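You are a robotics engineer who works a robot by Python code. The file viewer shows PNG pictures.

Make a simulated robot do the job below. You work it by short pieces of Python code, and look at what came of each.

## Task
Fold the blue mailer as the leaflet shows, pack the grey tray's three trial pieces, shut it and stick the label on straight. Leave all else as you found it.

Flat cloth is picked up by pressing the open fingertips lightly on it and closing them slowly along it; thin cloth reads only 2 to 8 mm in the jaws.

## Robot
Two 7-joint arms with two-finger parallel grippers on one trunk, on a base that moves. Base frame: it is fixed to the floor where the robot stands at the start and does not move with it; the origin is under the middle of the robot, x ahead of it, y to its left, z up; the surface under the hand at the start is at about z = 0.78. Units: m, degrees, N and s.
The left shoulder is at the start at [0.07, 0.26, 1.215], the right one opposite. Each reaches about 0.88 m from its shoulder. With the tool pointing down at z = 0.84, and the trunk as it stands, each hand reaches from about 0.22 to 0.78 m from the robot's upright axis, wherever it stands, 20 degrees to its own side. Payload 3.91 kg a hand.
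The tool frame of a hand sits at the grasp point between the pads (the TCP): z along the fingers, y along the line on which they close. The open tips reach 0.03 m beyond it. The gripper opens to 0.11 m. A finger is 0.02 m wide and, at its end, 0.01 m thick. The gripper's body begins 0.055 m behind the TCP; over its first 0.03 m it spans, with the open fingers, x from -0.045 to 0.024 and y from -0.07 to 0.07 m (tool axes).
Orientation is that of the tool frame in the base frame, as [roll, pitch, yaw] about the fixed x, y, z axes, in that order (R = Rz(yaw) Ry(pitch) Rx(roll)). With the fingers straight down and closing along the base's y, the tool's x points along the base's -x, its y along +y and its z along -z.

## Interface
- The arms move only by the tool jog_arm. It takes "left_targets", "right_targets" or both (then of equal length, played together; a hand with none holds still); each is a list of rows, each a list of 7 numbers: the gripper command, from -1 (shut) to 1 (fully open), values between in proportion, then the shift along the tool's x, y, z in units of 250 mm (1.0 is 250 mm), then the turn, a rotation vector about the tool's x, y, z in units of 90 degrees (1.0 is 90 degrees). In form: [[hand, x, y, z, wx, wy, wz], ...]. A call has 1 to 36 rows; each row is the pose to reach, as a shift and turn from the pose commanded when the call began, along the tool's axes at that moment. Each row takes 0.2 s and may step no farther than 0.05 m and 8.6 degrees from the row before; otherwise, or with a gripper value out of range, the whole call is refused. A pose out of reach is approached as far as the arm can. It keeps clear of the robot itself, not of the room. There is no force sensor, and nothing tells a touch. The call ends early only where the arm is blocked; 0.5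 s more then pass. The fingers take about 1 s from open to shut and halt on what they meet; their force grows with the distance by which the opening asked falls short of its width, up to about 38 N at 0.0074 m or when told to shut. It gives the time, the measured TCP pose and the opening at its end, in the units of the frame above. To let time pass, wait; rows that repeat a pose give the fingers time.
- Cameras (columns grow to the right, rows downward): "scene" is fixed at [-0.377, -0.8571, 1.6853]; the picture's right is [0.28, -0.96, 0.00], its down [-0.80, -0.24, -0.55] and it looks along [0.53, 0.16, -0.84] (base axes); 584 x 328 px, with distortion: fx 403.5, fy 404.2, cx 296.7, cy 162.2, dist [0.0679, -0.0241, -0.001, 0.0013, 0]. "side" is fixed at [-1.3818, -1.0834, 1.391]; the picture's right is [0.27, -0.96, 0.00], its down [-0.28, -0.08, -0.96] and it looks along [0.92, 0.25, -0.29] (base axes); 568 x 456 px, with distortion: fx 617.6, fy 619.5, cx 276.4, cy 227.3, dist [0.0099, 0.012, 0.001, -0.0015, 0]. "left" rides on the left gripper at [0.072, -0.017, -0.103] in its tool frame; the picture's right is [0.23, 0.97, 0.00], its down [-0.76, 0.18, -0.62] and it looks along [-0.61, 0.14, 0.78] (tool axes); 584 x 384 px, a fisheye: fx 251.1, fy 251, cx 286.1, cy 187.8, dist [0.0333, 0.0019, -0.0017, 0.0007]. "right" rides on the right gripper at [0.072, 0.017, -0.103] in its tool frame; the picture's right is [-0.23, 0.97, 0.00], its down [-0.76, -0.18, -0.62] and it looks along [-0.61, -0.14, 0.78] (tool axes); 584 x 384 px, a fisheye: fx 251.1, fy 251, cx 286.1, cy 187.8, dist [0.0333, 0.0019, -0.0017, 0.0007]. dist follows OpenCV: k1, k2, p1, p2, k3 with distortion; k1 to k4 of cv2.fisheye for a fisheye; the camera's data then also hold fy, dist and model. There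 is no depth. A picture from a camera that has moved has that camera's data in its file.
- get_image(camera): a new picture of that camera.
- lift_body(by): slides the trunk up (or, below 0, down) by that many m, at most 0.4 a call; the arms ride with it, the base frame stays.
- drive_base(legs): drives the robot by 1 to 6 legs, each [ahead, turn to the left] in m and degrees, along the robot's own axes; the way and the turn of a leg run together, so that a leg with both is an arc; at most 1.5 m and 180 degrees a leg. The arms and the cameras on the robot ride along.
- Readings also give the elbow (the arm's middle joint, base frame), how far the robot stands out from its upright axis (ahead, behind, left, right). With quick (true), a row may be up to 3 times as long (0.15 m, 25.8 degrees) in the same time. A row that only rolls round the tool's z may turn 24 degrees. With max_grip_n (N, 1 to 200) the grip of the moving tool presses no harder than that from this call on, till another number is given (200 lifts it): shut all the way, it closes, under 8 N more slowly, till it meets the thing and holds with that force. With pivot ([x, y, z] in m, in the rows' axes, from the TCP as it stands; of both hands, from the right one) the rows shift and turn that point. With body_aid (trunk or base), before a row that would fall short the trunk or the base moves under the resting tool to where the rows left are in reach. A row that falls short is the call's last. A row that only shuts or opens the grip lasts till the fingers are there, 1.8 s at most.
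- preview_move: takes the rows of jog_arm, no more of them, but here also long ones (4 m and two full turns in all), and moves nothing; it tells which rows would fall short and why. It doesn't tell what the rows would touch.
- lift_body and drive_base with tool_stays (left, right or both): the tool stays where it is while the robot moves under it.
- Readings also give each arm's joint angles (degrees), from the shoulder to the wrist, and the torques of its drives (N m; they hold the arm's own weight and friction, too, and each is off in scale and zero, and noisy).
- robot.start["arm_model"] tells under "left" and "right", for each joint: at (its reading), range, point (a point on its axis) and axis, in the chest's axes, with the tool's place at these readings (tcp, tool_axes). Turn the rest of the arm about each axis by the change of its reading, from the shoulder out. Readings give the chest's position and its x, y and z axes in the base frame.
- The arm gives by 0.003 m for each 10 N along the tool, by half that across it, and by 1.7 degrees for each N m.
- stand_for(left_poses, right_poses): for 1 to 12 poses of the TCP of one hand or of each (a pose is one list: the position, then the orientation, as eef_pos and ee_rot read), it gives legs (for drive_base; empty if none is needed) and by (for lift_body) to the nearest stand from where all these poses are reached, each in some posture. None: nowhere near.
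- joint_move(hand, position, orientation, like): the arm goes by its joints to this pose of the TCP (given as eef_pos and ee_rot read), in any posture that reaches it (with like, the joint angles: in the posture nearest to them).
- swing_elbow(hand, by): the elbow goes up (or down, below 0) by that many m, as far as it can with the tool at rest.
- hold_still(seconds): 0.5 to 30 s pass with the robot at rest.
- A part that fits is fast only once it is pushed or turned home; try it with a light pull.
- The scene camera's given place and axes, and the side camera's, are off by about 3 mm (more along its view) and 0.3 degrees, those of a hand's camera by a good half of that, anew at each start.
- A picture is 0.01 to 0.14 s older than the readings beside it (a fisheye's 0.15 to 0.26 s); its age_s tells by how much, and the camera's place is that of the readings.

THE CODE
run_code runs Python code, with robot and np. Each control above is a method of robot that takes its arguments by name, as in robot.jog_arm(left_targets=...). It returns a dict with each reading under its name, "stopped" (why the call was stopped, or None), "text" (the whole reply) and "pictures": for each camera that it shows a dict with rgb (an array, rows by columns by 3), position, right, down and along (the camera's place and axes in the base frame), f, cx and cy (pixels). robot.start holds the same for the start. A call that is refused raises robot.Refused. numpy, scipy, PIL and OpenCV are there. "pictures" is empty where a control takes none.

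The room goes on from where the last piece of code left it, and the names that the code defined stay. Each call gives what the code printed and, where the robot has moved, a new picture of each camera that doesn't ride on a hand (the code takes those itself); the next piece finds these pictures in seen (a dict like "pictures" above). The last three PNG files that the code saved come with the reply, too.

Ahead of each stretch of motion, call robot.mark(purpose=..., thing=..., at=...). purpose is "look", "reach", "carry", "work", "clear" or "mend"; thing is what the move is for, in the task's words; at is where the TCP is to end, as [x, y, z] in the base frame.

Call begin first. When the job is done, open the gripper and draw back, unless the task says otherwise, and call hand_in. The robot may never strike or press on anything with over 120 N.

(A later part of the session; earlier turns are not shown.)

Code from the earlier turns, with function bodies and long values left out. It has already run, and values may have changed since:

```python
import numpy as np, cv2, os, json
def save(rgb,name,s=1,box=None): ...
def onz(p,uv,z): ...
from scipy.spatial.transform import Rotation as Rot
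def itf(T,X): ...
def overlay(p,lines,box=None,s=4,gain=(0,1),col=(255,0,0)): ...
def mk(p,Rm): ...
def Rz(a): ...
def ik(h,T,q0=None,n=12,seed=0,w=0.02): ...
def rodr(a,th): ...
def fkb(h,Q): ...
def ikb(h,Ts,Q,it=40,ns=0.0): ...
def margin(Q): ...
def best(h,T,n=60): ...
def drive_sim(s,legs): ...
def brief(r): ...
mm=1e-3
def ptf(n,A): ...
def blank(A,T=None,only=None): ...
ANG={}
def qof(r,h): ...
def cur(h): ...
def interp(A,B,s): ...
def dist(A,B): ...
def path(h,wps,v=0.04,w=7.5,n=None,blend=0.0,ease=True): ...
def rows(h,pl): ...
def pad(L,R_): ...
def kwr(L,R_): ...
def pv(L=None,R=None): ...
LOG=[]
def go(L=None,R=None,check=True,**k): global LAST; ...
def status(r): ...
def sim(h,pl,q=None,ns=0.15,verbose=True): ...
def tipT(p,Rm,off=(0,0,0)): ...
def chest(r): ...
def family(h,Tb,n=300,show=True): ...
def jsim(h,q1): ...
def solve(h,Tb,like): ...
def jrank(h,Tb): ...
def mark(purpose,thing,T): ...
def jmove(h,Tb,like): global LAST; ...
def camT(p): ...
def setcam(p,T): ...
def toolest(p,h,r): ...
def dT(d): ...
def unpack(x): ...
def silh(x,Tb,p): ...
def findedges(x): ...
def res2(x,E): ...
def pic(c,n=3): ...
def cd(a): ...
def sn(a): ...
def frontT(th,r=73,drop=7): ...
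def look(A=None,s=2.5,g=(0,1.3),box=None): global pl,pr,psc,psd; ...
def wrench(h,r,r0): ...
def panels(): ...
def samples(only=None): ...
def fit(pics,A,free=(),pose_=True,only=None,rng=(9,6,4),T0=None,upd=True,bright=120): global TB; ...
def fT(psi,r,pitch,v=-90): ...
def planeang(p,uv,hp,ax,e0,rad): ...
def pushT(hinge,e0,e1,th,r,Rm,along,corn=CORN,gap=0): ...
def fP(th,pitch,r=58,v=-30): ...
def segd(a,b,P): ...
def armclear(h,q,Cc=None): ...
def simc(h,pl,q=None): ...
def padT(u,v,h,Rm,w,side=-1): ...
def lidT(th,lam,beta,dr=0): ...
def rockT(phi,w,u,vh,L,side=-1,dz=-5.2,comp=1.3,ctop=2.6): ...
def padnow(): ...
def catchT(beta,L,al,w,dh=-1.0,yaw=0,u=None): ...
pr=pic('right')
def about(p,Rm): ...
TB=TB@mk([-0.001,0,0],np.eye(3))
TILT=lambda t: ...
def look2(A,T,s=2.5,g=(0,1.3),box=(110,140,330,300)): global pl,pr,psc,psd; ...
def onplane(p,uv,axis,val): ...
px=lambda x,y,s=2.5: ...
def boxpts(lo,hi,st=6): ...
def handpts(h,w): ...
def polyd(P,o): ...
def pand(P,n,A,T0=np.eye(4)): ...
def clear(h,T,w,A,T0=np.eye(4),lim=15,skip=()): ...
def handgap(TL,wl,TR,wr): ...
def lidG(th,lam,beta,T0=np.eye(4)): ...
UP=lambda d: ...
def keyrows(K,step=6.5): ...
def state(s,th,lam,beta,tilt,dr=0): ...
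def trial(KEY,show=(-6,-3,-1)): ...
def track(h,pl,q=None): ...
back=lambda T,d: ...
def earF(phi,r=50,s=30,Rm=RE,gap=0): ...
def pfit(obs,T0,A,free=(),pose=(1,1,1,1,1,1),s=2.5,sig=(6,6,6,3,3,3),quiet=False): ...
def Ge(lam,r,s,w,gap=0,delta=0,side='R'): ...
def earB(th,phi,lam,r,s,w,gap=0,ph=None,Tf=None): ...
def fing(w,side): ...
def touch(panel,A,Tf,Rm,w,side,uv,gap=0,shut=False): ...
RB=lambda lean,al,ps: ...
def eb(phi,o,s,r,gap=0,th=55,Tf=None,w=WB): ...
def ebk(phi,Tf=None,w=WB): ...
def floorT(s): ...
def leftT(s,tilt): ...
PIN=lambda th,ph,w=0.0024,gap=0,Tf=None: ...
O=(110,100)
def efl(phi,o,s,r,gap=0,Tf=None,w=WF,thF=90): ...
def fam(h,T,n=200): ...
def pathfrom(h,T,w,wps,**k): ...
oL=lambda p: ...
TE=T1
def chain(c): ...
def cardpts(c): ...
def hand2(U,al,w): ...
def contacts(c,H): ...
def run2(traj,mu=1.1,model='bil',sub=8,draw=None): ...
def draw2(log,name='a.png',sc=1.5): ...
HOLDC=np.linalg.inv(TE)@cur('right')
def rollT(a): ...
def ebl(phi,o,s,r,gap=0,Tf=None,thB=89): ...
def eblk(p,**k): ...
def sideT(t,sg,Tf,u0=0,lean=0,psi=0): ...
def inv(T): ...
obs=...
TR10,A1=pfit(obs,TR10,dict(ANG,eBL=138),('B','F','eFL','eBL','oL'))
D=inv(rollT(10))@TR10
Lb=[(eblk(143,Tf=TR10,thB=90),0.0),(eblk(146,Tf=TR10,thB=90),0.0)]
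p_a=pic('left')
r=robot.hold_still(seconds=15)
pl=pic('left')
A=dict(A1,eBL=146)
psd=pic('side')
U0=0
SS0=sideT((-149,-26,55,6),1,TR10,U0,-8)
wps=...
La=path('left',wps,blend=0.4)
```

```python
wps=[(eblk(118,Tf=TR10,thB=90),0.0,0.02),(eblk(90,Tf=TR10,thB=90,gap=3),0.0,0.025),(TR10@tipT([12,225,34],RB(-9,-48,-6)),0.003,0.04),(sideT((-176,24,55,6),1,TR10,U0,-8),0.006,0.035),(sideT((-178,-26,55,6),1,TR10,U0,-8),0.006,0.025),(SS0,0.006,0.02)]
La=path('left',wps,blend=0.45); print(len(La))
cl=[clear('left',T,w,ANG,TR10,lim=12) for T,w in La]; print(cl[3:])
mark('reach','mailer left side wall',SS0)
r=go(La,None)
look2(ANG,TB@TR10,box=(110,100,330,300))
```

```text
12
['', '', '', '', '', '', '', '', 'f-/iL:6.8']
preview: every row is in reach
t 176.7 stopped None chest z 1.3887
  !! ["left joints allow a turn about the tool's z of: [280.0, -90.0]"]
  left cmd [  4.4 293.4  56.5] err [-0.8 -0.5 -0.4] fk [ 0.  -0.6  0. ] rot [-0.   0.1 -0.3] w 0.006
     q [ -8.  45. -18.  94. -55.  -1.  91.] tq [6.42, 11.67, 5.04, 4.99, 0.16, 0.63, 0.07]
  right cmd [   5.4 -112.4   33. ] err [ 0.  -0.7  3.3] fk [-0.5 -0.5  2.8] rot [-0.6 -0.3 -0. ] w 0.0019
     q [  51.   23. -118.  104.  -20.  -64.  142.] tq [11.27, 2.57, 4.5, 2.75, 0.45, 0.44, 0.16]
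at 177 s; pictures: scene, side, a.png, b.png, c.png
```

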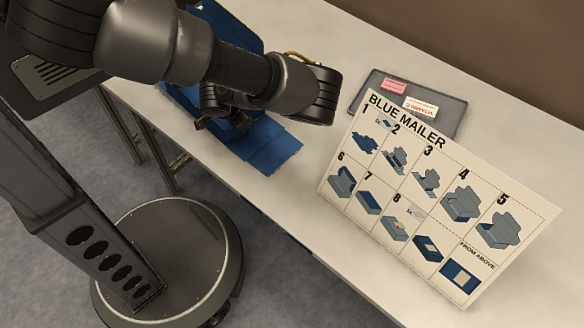

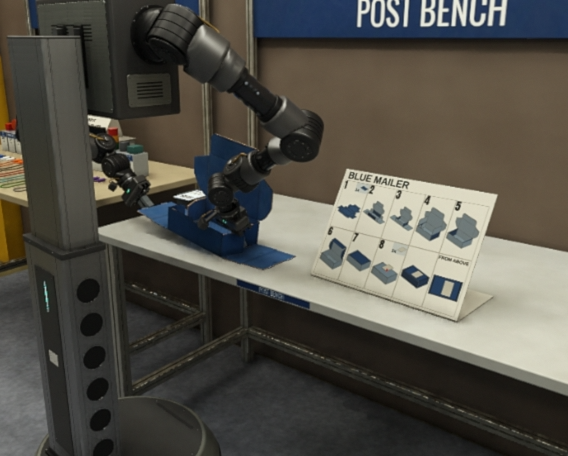

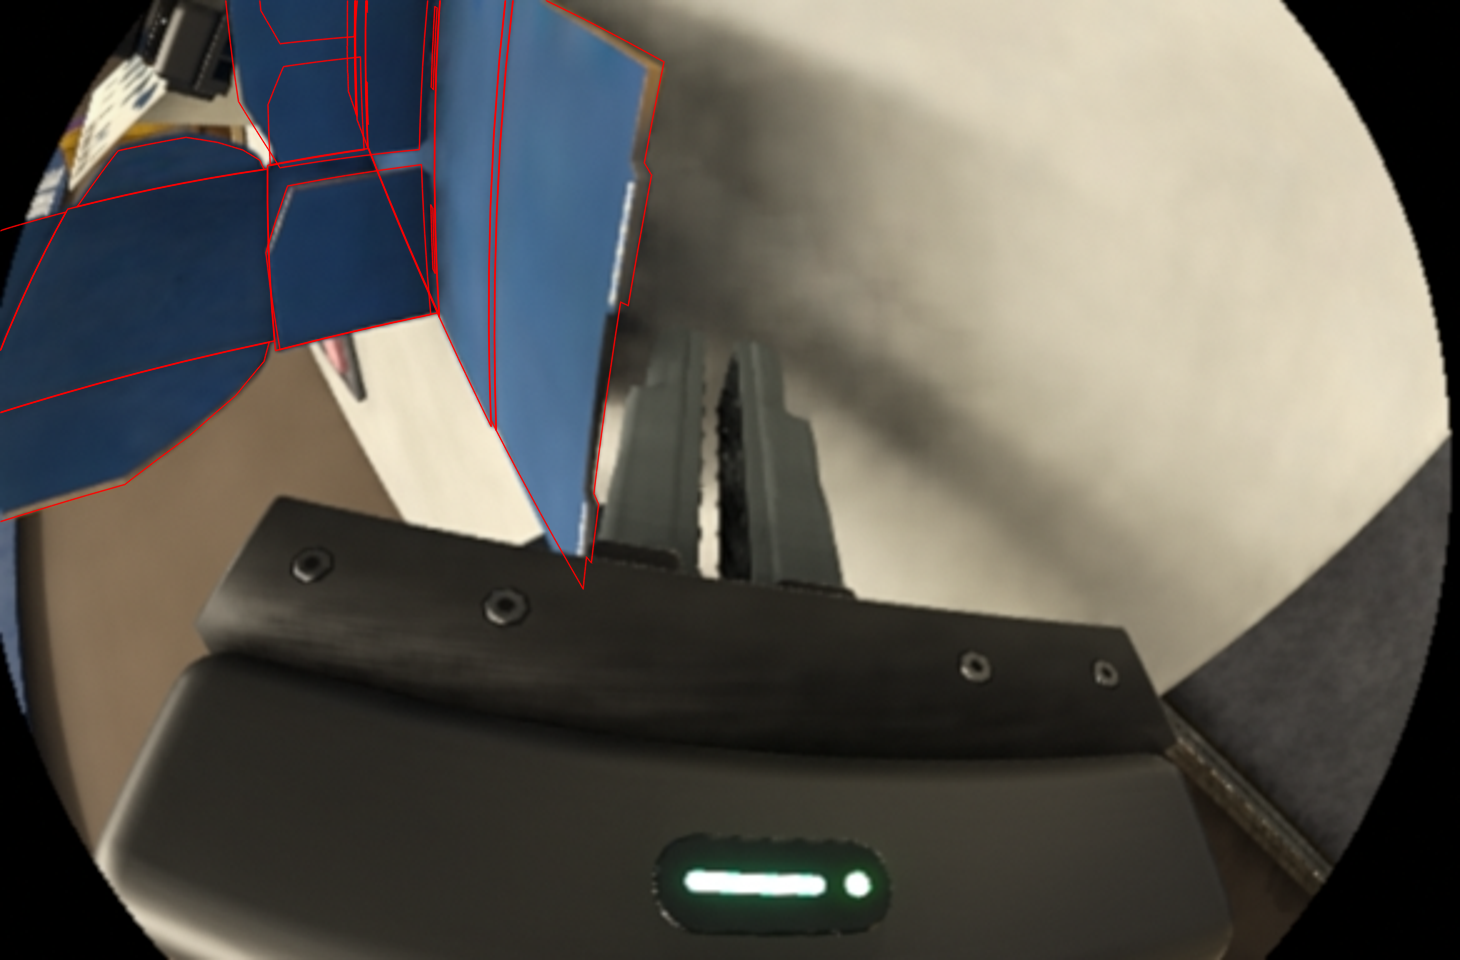

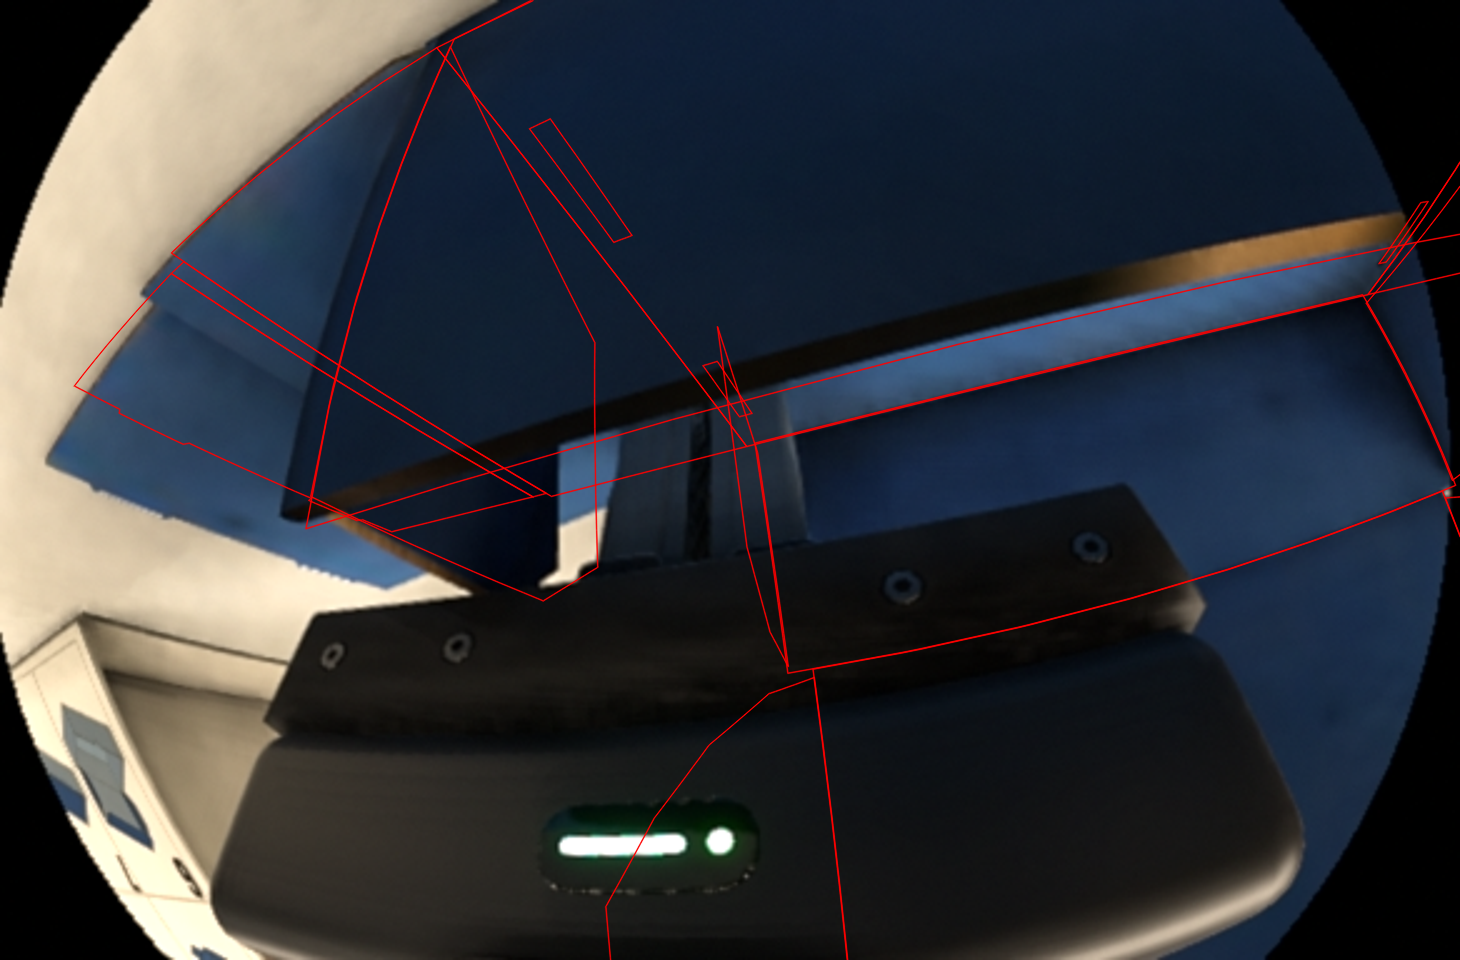

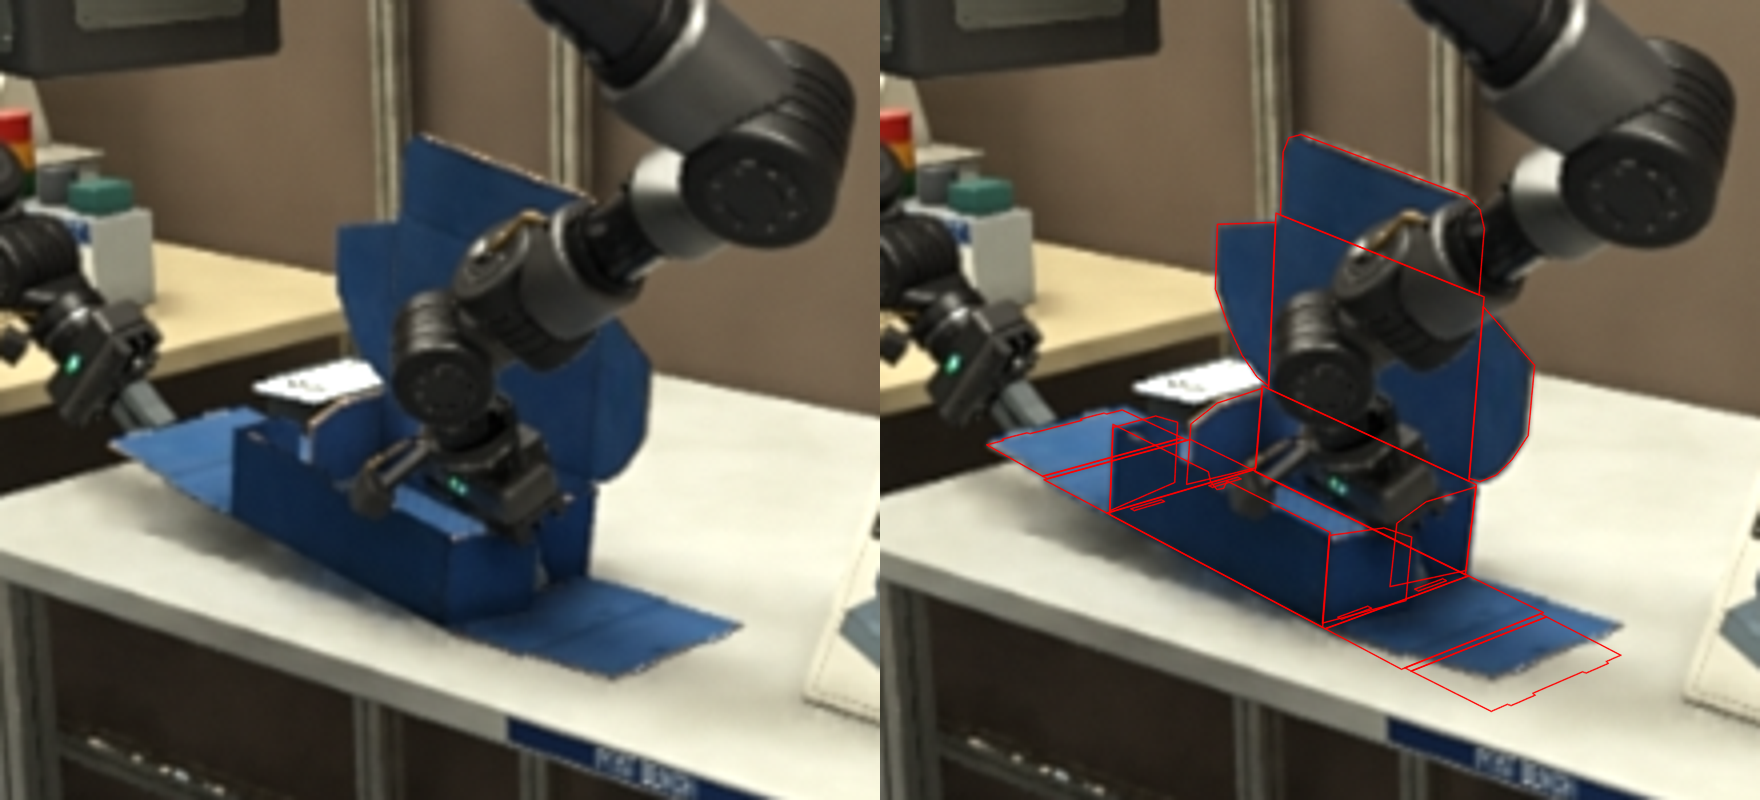

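```python
D10=inv(rollT(10))@TR10; D0=mk([D10[0,3],D10[1,3]*0.7,0],Rz(0.8))
flT=lambda a:rollT(a)@interp(D0,D10,a/10)
TRJ=[(-149,-26,55,6),(-146,20,55,8),(-131,58,55,18),(-106,86,55,34),(-68,102,55,50),(-28,105,55,60),(5,103,55,66),(32,97,53,70),(52,84,47,77),(58,62,35,73),(50,42,23,56),(33,27,11,36),(17,20,3,19),(8,18,-2,10)]
from scipy.interpolate import PchipInterpolator
TI=PchipInterpolator(np.arange(len(TRJ)),np.array(TRJ,float))
def foldrow(x,sg,Tf): 
    t=TI(x); return (sideT(t,sg,Tf,np.interp(x,[6,12],[0,18]),np.interp(x,[4,12],[-8,-27])),float(t[3])*mm)
XS=np.array([0.3,0.7,1.15,1.6,2.1,2.6,3.1,3.6,4.1,4.6,5.0]); RO=np.interp(XS,[0.7,4.1],[10,0])
La=[foldrow(x,1,flT(a)) for x,a in zip(XS,RO)]; Ra=[(rollT(a)@HOLDC,0.0) for a in RO]
pv(La+[foldrow(x,1,flT(0)) for x in np.arange(5.5,13.1,.5)],Ra)
mark('work','mailer left side wall: fold up',La[-1][0])
r=go(La,Ra)
look2(dict(ANG,oL=58,sL=32,iL=28),TB@flT(0),box=(110,100,330,300))
```

```text
preview: every row is in reach
preview: every row is in reach
t 179.6 stopped None chest z 1.3888
  !! ["left joints allow a turn about the tool's z of: [280.0, -80.0]", "right joints allow a turn about the tool's z of: [190.0, -360.0]"]
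  left cmd [  1.6 190.7  97.4] err [ 0.3 -1.4 -1.6] fk [ 0.1 -1.5 -0.9] rot [-0.4  0.1 -0.3] w 0.0599
     q [ -8.  37. -19. 103. -53.  -4.  97.] tq [5.83, 9.12, 4.29, 6.84, 0.66, 0.79, 0.1]
  right cmd [   5.6 -106.8   31.1] err [ 0.9 -2.5  3.9] fk [ 0.5 -3.3  3. ] rot [-0.3 -0.3 -0.6] w 0.002
     q [  42.   20. -100.   99.  -46.  -74.  147.] tq [9.28, -1.62, 4.96, 3.77, 0.71, 0.97, -0.24]
at 180 s; pictures: scene, side, a.png, b.png, c.png
```

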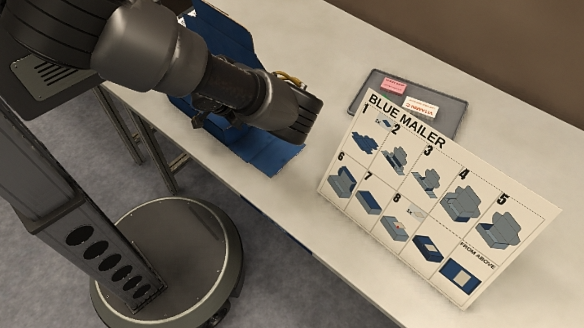

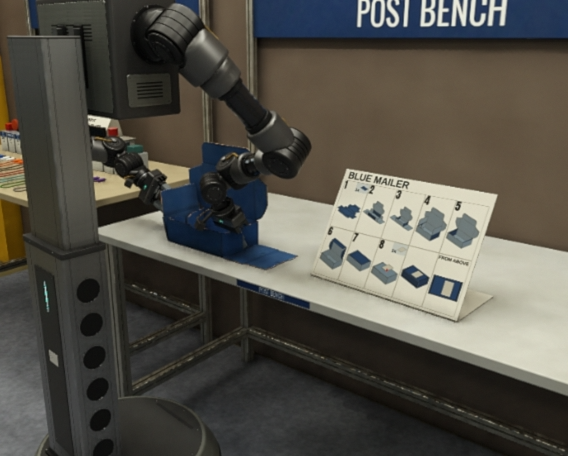

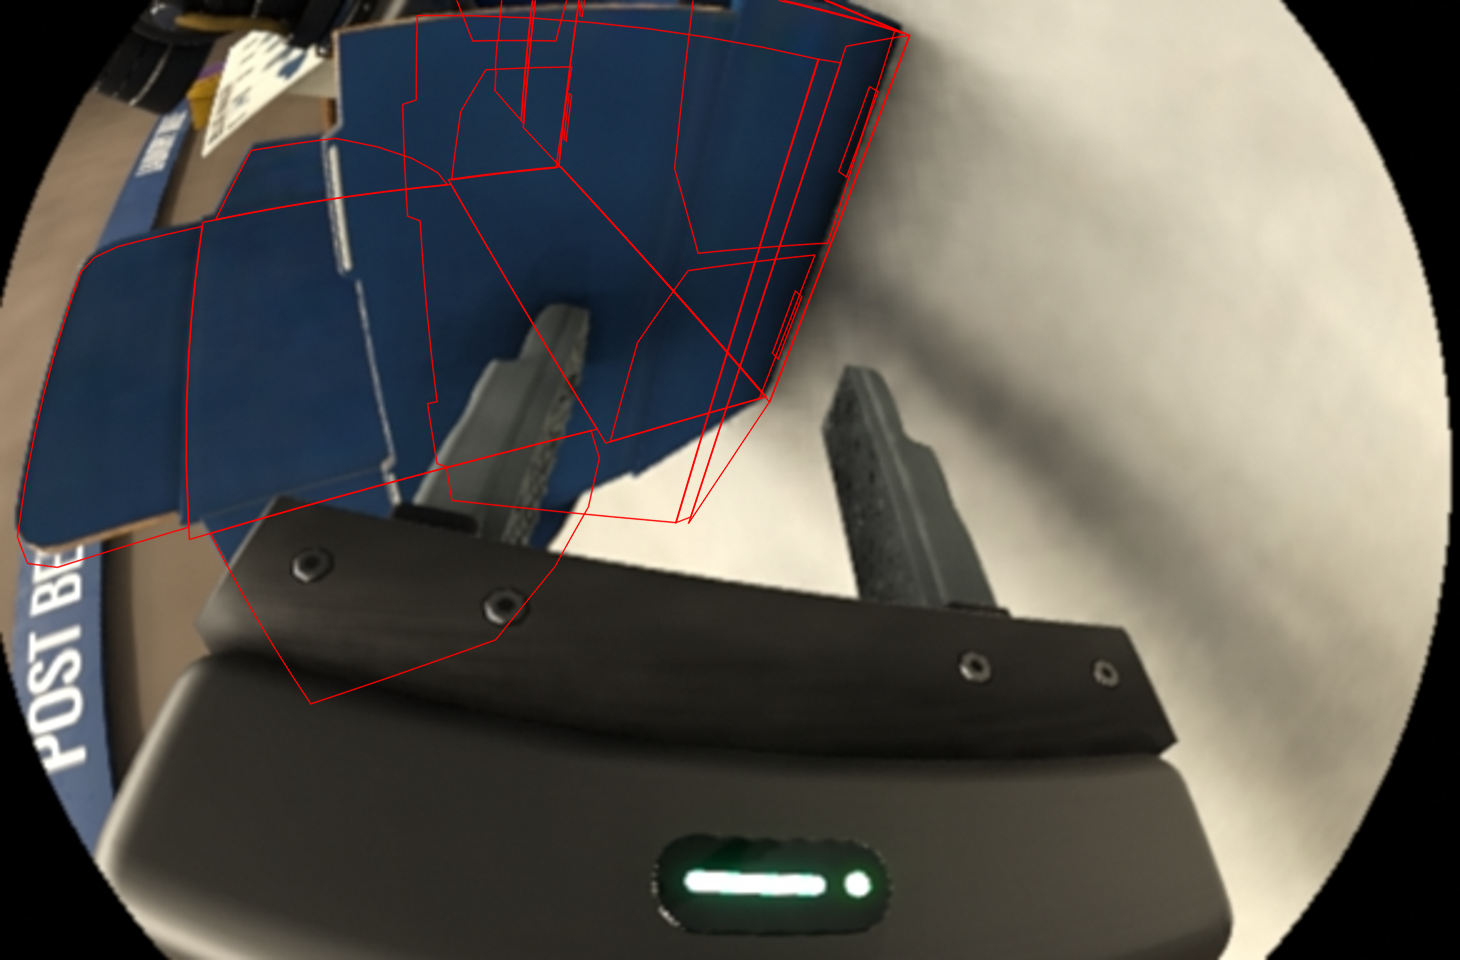

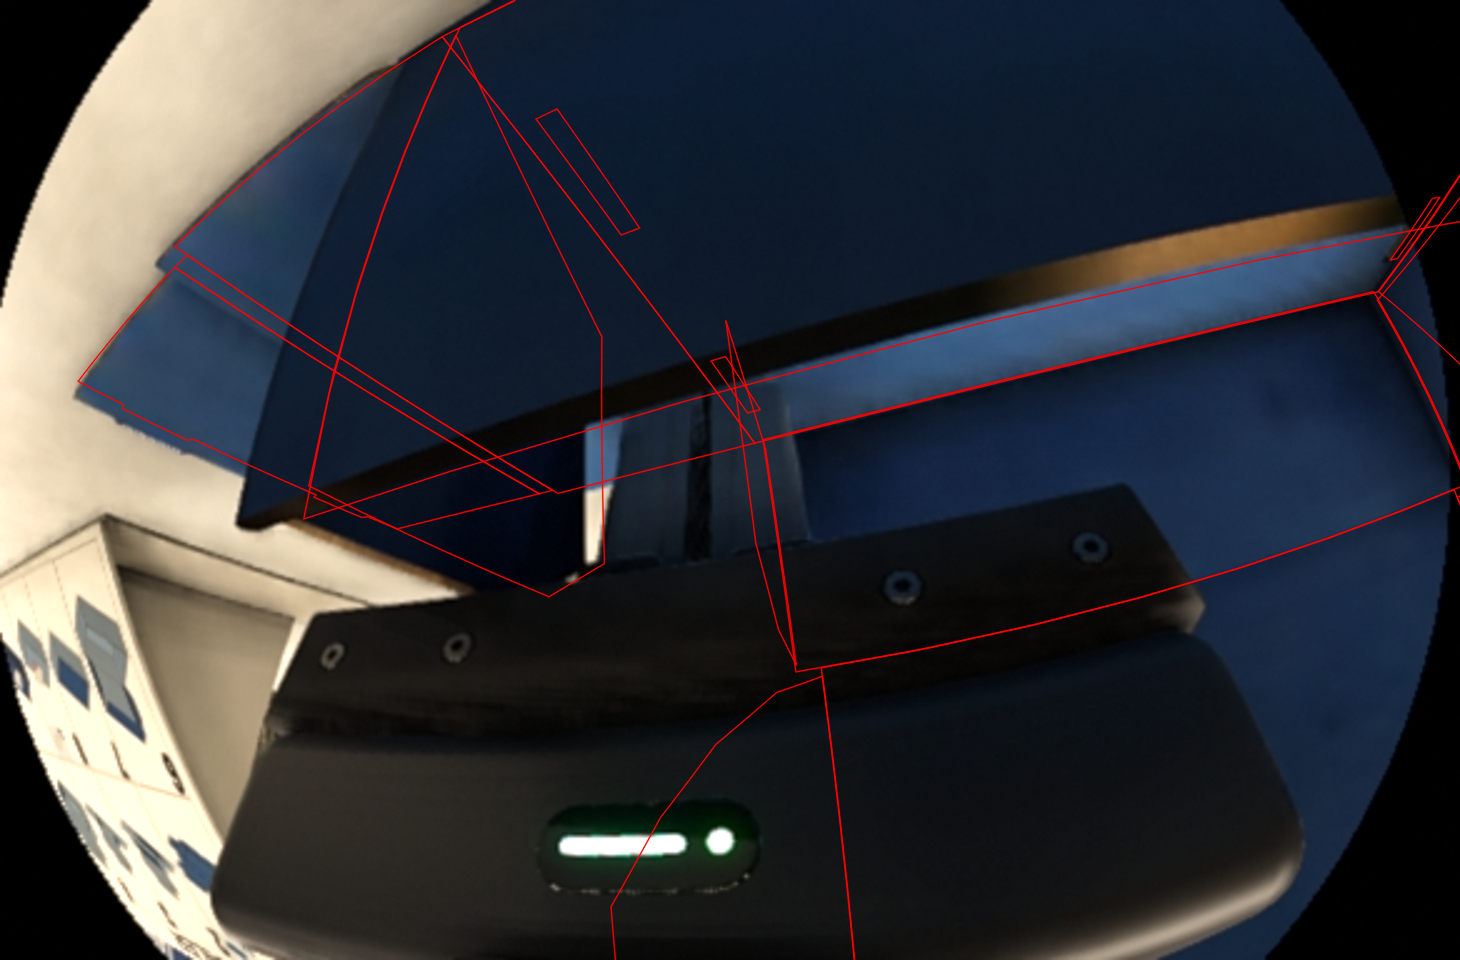

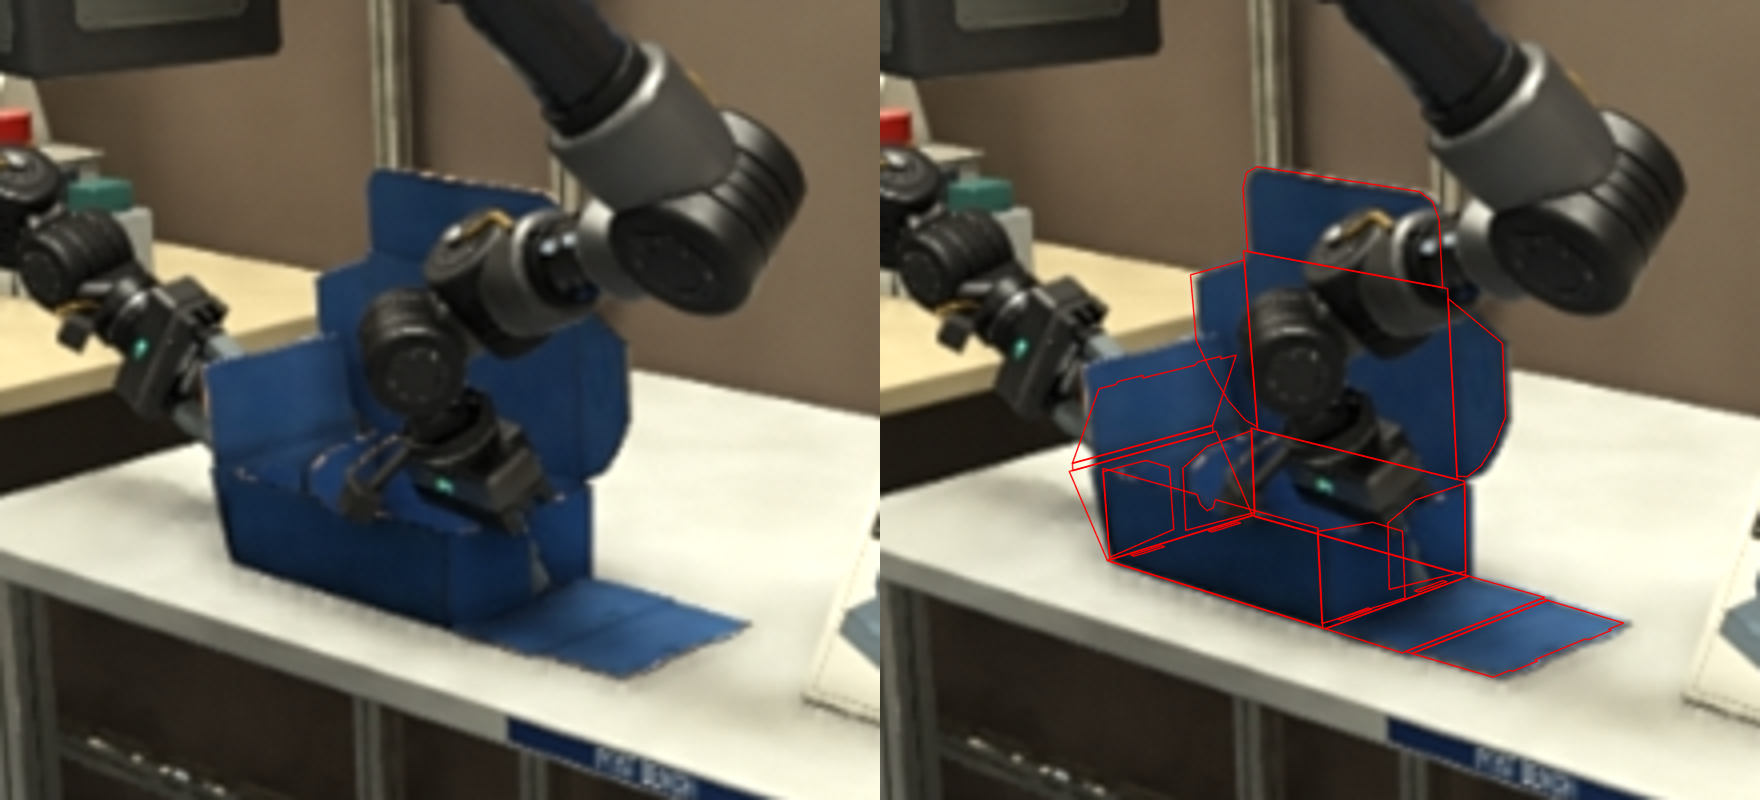

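```python
obs=[(pl,'iL',(-70.7,275.7,1),(338,33)),(pl,'iL',(-53,278.5,1.5),(329,137)),(pl,'iL',(-28,278.5,1.5),(343,274)),(pl,'iL',(28,278.5,1.5),(385,462)),(pl,'oL',(76.5,196,0.3),(636,477)),(pl,'oL',(76.5,120,0.3),(763,400)),(pl,'oL',(-76.5,120,0.3),(903,25)),(pl,'lid',(299.5,109.5),(181,523)),
(psd,'iL',(-70.7,275.7),(208,368),4,O),(psd,'iL',(70.7,275.7),(342,335),4,O),(psd,'oL',(-76.5,196),(213,470),4,O),(psd,'F',(-76.5,119,0.3),(237,561),4,O),(psd,'F',(-76.5,-119,0.3),(453,627),4,O),(psd,'iR',(70.7,-275.7),(750,624),4,O),(psd,'iR',(-70.7,-275.7,0.3),(620,680),4,O),
(pr,'iR',(-70.7,-275.7),(74,397)),(pr,'oR',(-76.5,-196),(155,264)),(pr,'F',(-152,-118,0.3),(237,522))]
TF0,A1=pfit(obs,flT(0),dict(ANG,oL=75,sL=9,iL=9),('F','lid','oL','sL','iL'),pose=(1,1,0,0,0,1))
save(overlay(pl,blank(A1,TB@TF0,only=('oL','sL','iL','lid','tuck','dL')),None,2.5,(0,1.7)),'a.png')
D=inv(TE)@TF0; print((D[:3,3]*1e3).round(1),np.degrees(Rot.from_matrix(D[:3,:3]).as_rotvec()).round(1))
print(wrench('left',LOG[-1][0],LOG[-2][0]))
```

```text
shift [-0.4 -5.8 -0. ] rot [-0.  -0.   0.3] sd [0.5 0.9 0.  0.  0.  0.1] {'F': (88.6, 0.6), 'lid': (3.5, 0.8), 'oL': (74.7, 1.1), 'sL': (-36.8, 6.6), 'iL': (50.8, 5.9)}
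res px [0.1 1.1 3.4 0.4 0.4 2.9 1.1 1.9 1.2 0.5 1.3 1.9 1.5 0.1 0.4 2.9 3.8 2.3]
[-1.1 -4.4 -0. ] [-0.  -0.   1.1]
(array([-4.9, -5.7,  3.3]), array([ 0.83, -0.89,  1.6 ]))
at 180 s; pictures: a.png
```

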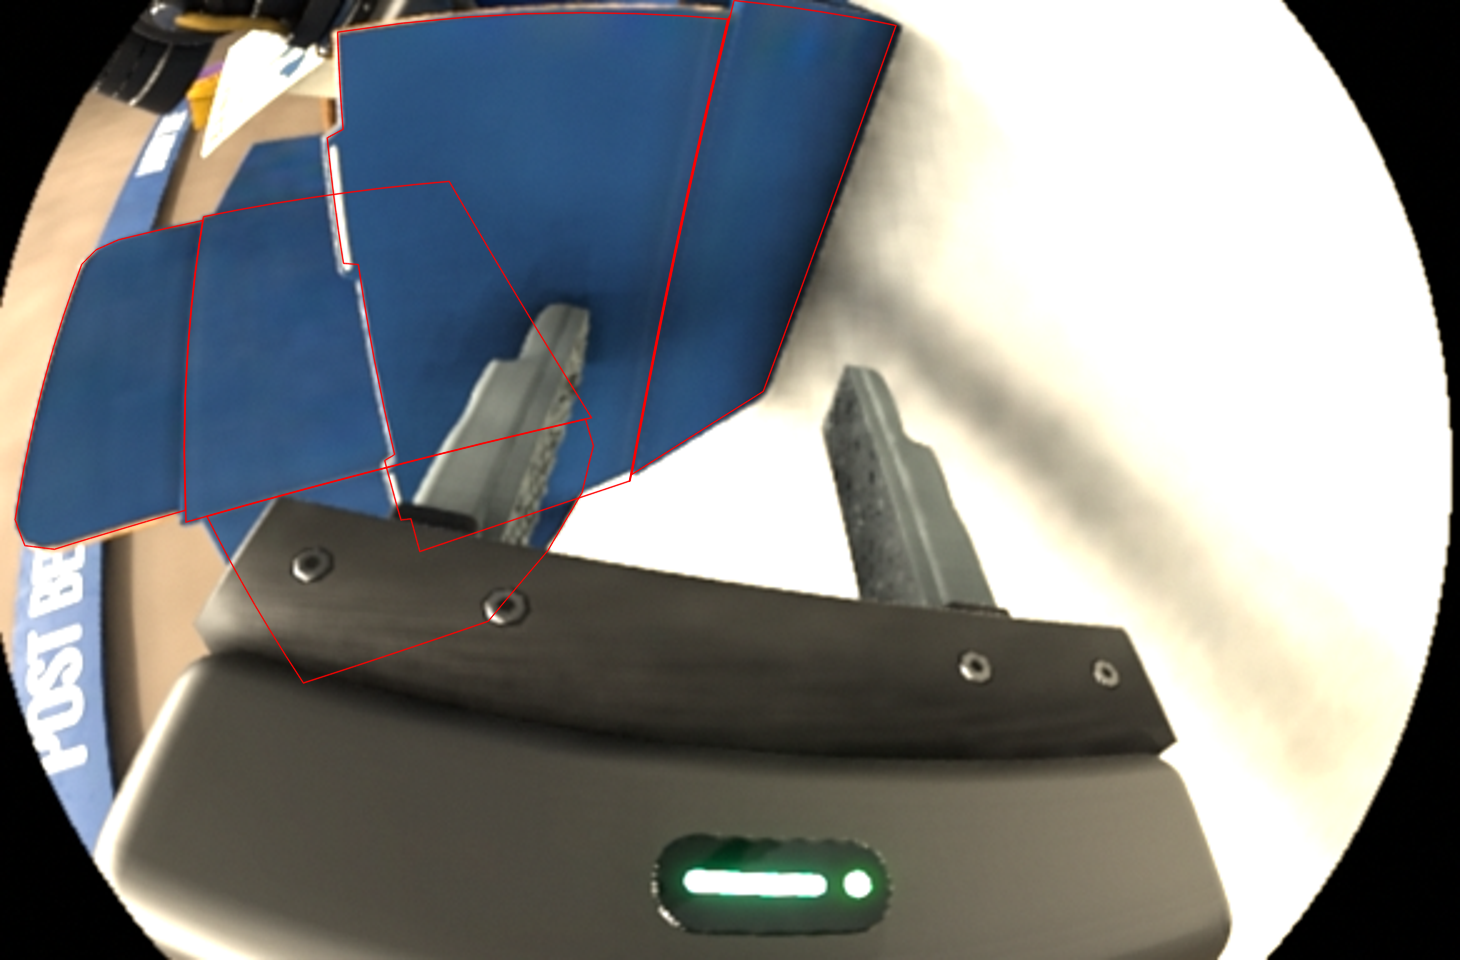

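```python
def foldstate(psi,r,al,w=None,yl=-5.5,lean=-15):
    P,d,n=chain([90,psi/2,psi/2]); X=P[2]+r*d[2]-1.9*n[2]; m=np.array([cd(al),sn(al)]); z=np.array([sn(al),-cd(al)])
    U=X-z*10*abs(sn(lean))*(1 if psi<150 else 0)
    if m@n[2]>0: U=U-9.5*m
    if w is None: w=min(88,(U[0]-yl)/cd(al))
    return (U[0],U[1],al,w)
FK=[(8,52,55,64),(22,54,55,70),(38,54,55,76),(54,54,54,80),(70,54,51,None),(86,54,46,None),(102,54,39,None)]
st=[(-24,114,55,62),(-15,124,55,63)]+[foldstate(*k) for k in FK]
print(np.round(st,1))
leans=np.linspace(-10,-19,len(st)); us=np.linspace(4,22,len(st))
La=[(sideT(t,1,TF0,u,l),t[3]*mm) for t,u,l in zip(st,us,leans)]
for (T,w),k in zip(La[2:],FK): print(k[0],clear('left',T,w,dict(ANG,oL=90,sL=k[0]/2,iL=k[0]/2,lid=3.5),TF0,lim=20,skip=('eFL','eBL','sL')))
mark('work','mailer left inner wall: fold over',La[-1][0])
r=go(La,None)
look2(dict(ANG,oL=90,sL=51,iL=51),TB@TF0,box=(110,100,330,300))
```

```text
[[-24.  114.   55.   62. ]
 [-15.  124.   55.   63. ]
 [ -1.8 129.6  55.   64. ]
 [ 12.  128.6  55.   70. ]
 [ 31.6 129.1  55.   76. ]
 [ 43.2 118.3  54.   80. ]
 [ 51.5 105.   51.   88. ]
 [ 56.   90.   46.   88. ]
 [ 56.2  74.6  39.   79.5]]
8 f-/iL:0.4
22 f-/iL:0.3
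38 f+/oL:8.1 f-/iL:0.1
54 f+/oL:-0.3 f-/iL:-0.1
70 f+/oL:-0.3 f-/iL:-0.3
86 f+/table:17.8 f+/base:17.9 f+/oL:1.1 f-/iL:-0.4
102 f+/table:16.1 f+/base:17.2 f+/oL:1.6 f-/iL:-0.4
preview: every row is in reach
t 182.0 stopped None chest z 1.3887
  !! ["left joints allow a turn about the tool's z of: [280.0, -100.0]"]
  left cmd [ 16.8 107.9  71.7] err [-0.7 -0.4  0.8] fk [-2.6 -0.1 -0.4] rot [-0.2 -0.3 -0.1] w 0.0793
     q [ -7.  24. -26. 108. -39. -38.  88.] tq [4.58, 5.01, 2.75, 6.88, 0.32, 0.36, 0.05]
  right cmd [   5.6 -106.8   31.1] err [ 0.8 -2.1  3.9] fk [ 0.2 -2.5  3. ] rot [-0.2 -0.3 -0.4] w 0.002
     q [  42.   20. -100.   99.  -46.  -74.  147.] tq [9.56, -0.5, 5.18, 2.52, 0.49, 0.53, -0.16]
at 182 s; pictures: scene, side, a.png, b.png, c.png
```

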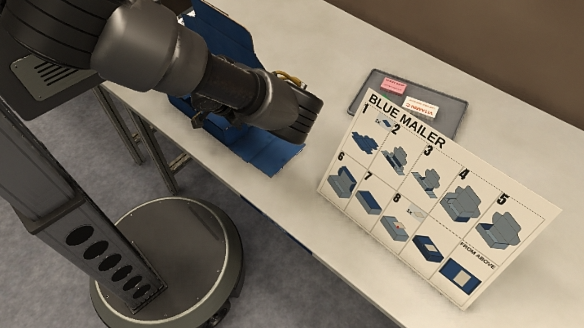

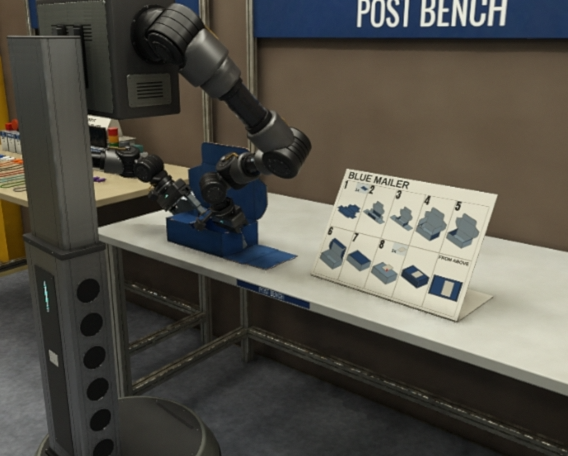

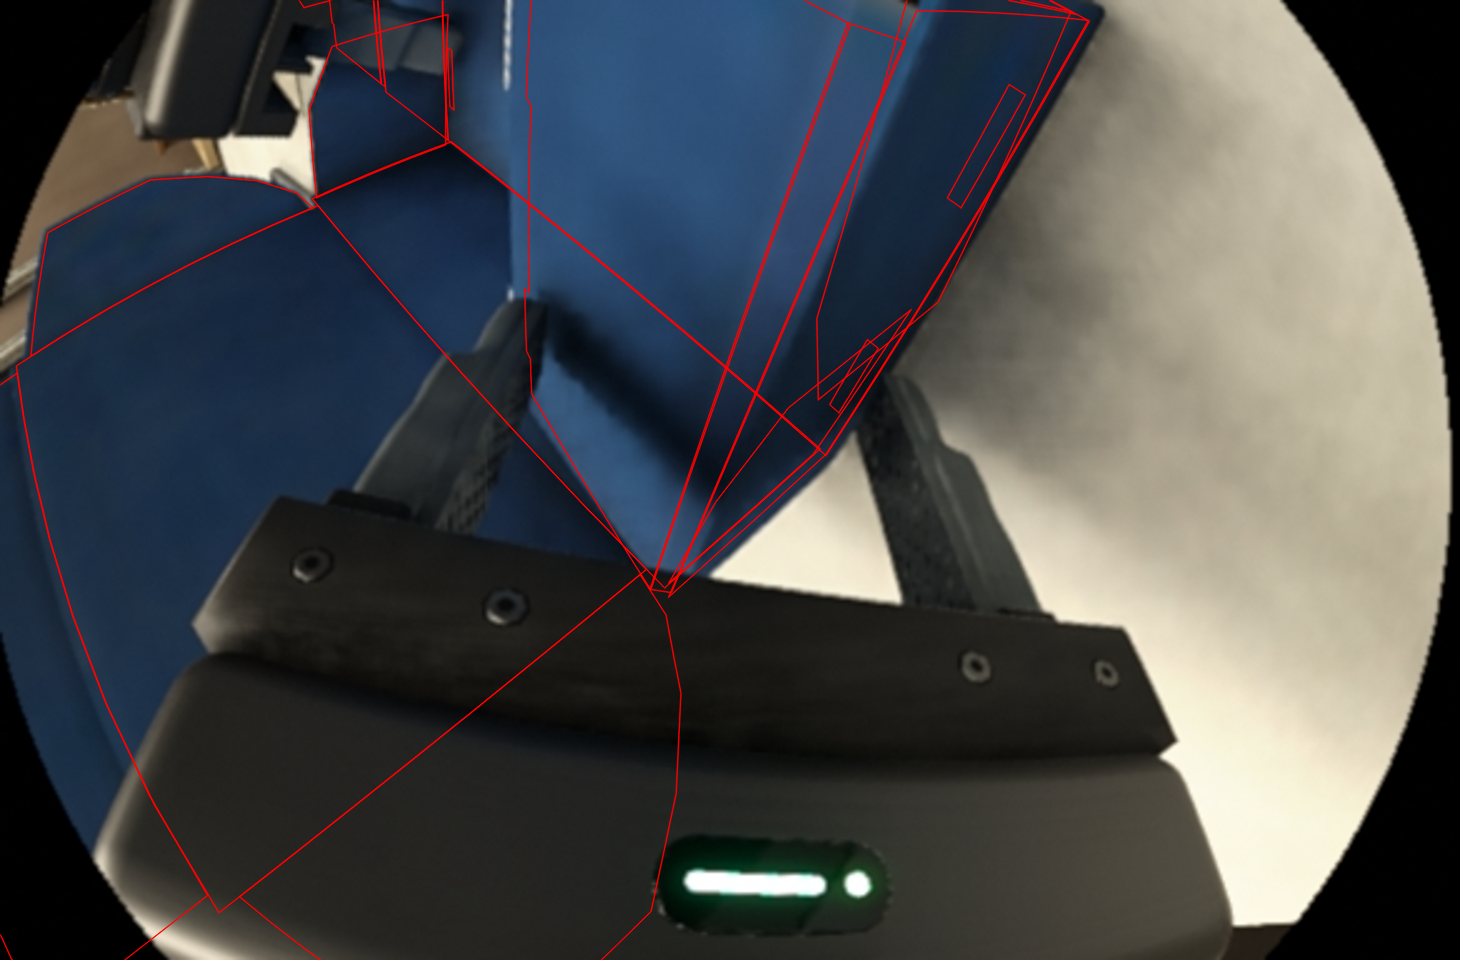

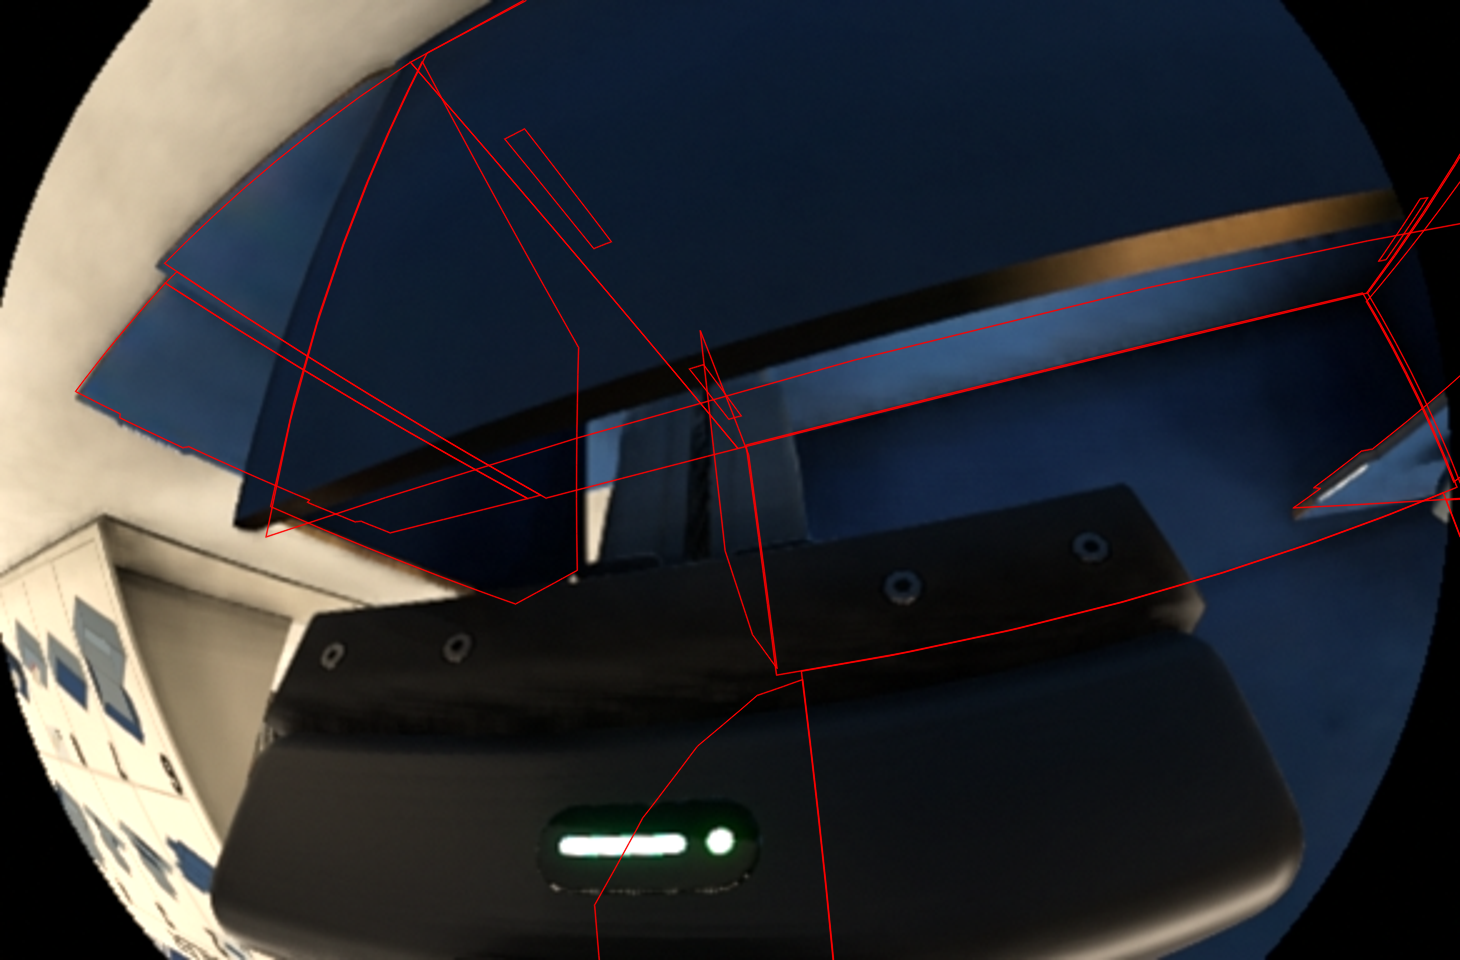

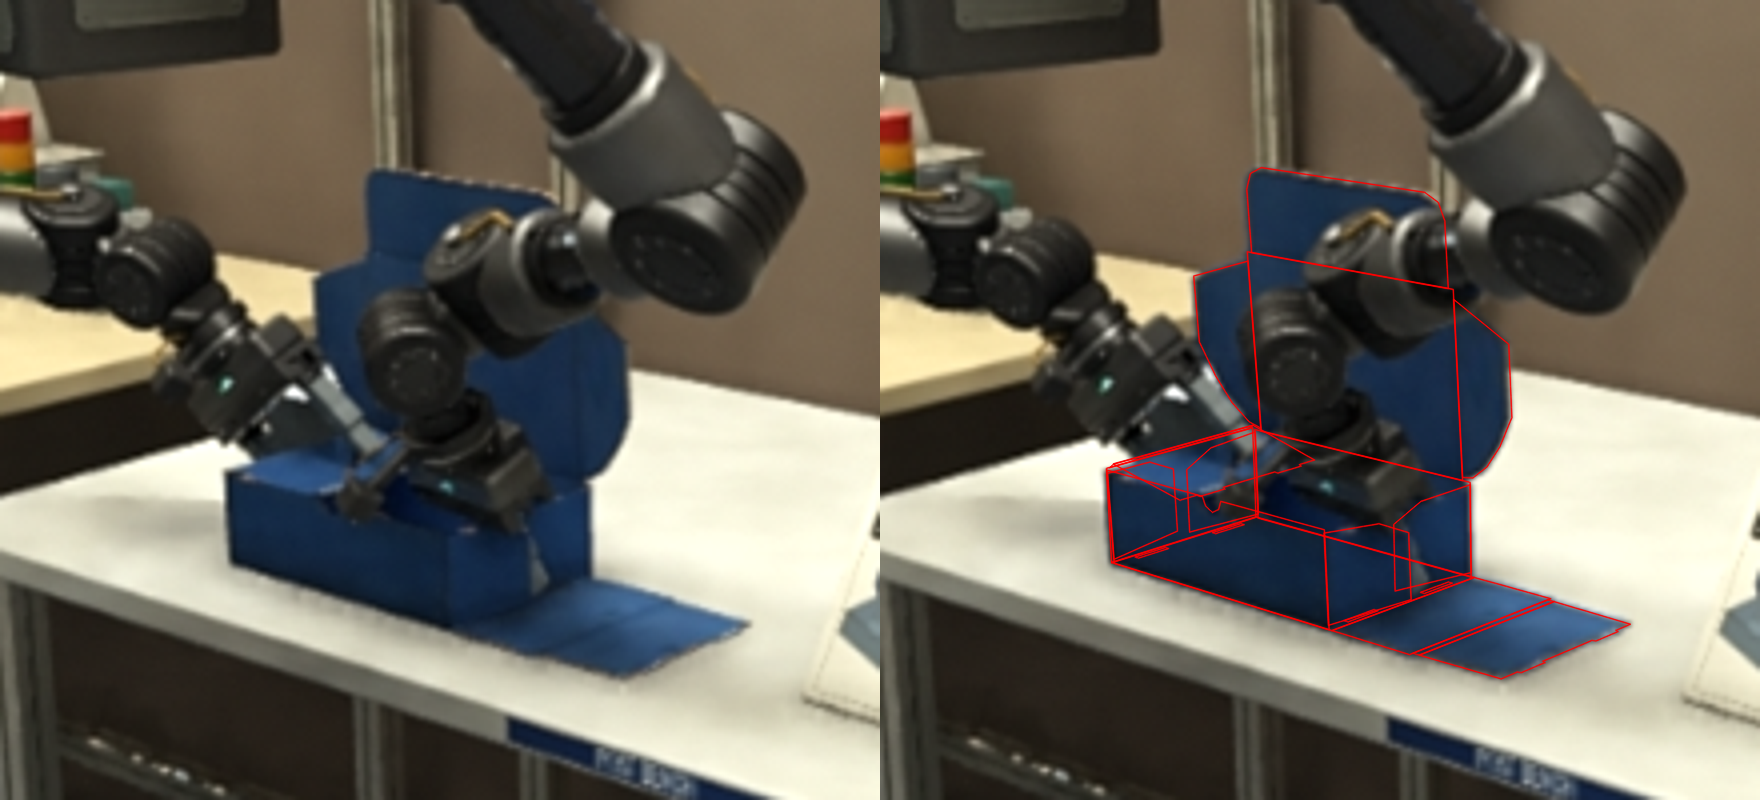

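```python
obs=[(pl,'oL',(-76.5,120,0.3),(1105,8)),(pl,'oL',(76.5,120,0.3),(828,458)),(pl,'B',(151.5,-117),(314,202)),(pl,'base',(76.5,-117),(450,142)),(pl,'iL',(70.7,275.7,0.3),(527,405)),(pl,'iL',(-28,278.5,1),(508,88)),(pl,'iL',(28,278.5,1),(511,292)),
(psd,'F',(-76.5,119,0.3),(231,562),4,O),(psd,'F',(-76.5,-119,0.3),(453,627),4,O),(psd,'iR',(70.7,-275.7),(750,624),4,O),(psd,'iR',(-70.7,-275.7,0.3),(620,680),4,O),(pr,'iR',(-70.7,-275.7),(75,398)),(pr,'oR',(-76.5,-196),(155,266)),(pr,'iL',(70.7,275.7,0.3),(1295,519))]
TF0,A1=pfit(obs,TF0,dict(ANG,oL=90,sL=51,iL=51),('iL',),pose=(1,1,0,0,0,1))
FK=[(116,55,32,None),(130,55,25,None),(143,56,18.5,None),(154,57,12.5,None),(163,57,7.5,None)]
leans=[-20.5,-22,-23.5,-25,-26]; yls=[-5,-4.5,-4,-3.5,-3.2]
st=[foldstate(*k,yl=y,lean=l) for k,y,l in zip(FK,yls,leans)]; print(np.round(st,1))
La=[(sideT(t,1,TF0,22,l),t[3]*mm) for t,l in zip(st,leans)]
for (T,w),k in zip(La,FK): print(k[0],clear('left',T,w,dict(ANG,oL=90,sL=k[0]/2,iL=k[0]/2,lid=3.5),TF0,lim=14,skip=('eFL','eBL')),handgap(T,w,cur('right'),0))
mark('work','mailer left inner wall: fold down',La[-1][0])
r=go(La,None)
look2(dict(ANG,oL=90,sL=81.5,iL=81.5),TB@TF0,box=(110,100,330,300))
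```

```text
shift [-1.7 -0.2  0. ] rot [-0.   0.   0.6] sd [0.6 0.7 0.  0.  0.  0.2] {'iL': (49.4, 0.5)}
res px [2.2 2.8 1.9 0.4 4.9 0.7 2.  1.  1.5 0.2 0.7 1.9 3.2 2.1]
[[53.5 61.9 32.  69. ]
 [47.2 50.2 25.  57.1]
 [39.6 40.3 18.5 46. ]
 [32.5 29.2 12.5 36.9]
 [24.4 25.1  7.5 27.9]]
116 f+/oL:1.2 f-/iL:0 108
130 f+/oL:1 f-/iL:0 116
143 f+/oL:0.8 f-/iL:0 117
154 f+/oL:0.7 f-/iL:-1 body/oL:10.7 body/sL:9.1 body/iL:10.6 111
163 f+/oL:0.7 f+/sL:10.6 f-/sL:11.3 f-/iL:-0.7 body/oL:9 body/sL:7.3 body/iL:8.8 109
preview: every row is in reach
t 183.4 stopped None chest z 1.3888
  !! ["left joints allow a turn about the tool's z of: [360.0, -110.0]"]
  left cmd [ 10.6 108.3  50. ] err [-0.7 -0.3  1.1] fk [ 0.1 -1.4  1.7] rot [ 0.1 -0.2 -0.1] w 0.0276
     q [  4.  23. -67. 108.  36. -71.  42.] tq [4.32, 1.08, 1.83, 6.02, 0.06, 0.08, 0.03]
  right cmd [   5.6 -106.8   31.1] err [ 0.8 -2.3  3.9] fk [ 0.5 -3.1  3. ] rot [-0.4 -0.1 -0.7] w 0.002
     q [  42.   20. -100.   99.  -46.  -74.  147.] tq [10.14, -1.05, 4.24, 2.82, 0.67, 0.85, -0.19]
at 183 s; pictures: scene, side, a.png, b.png, c.png
```

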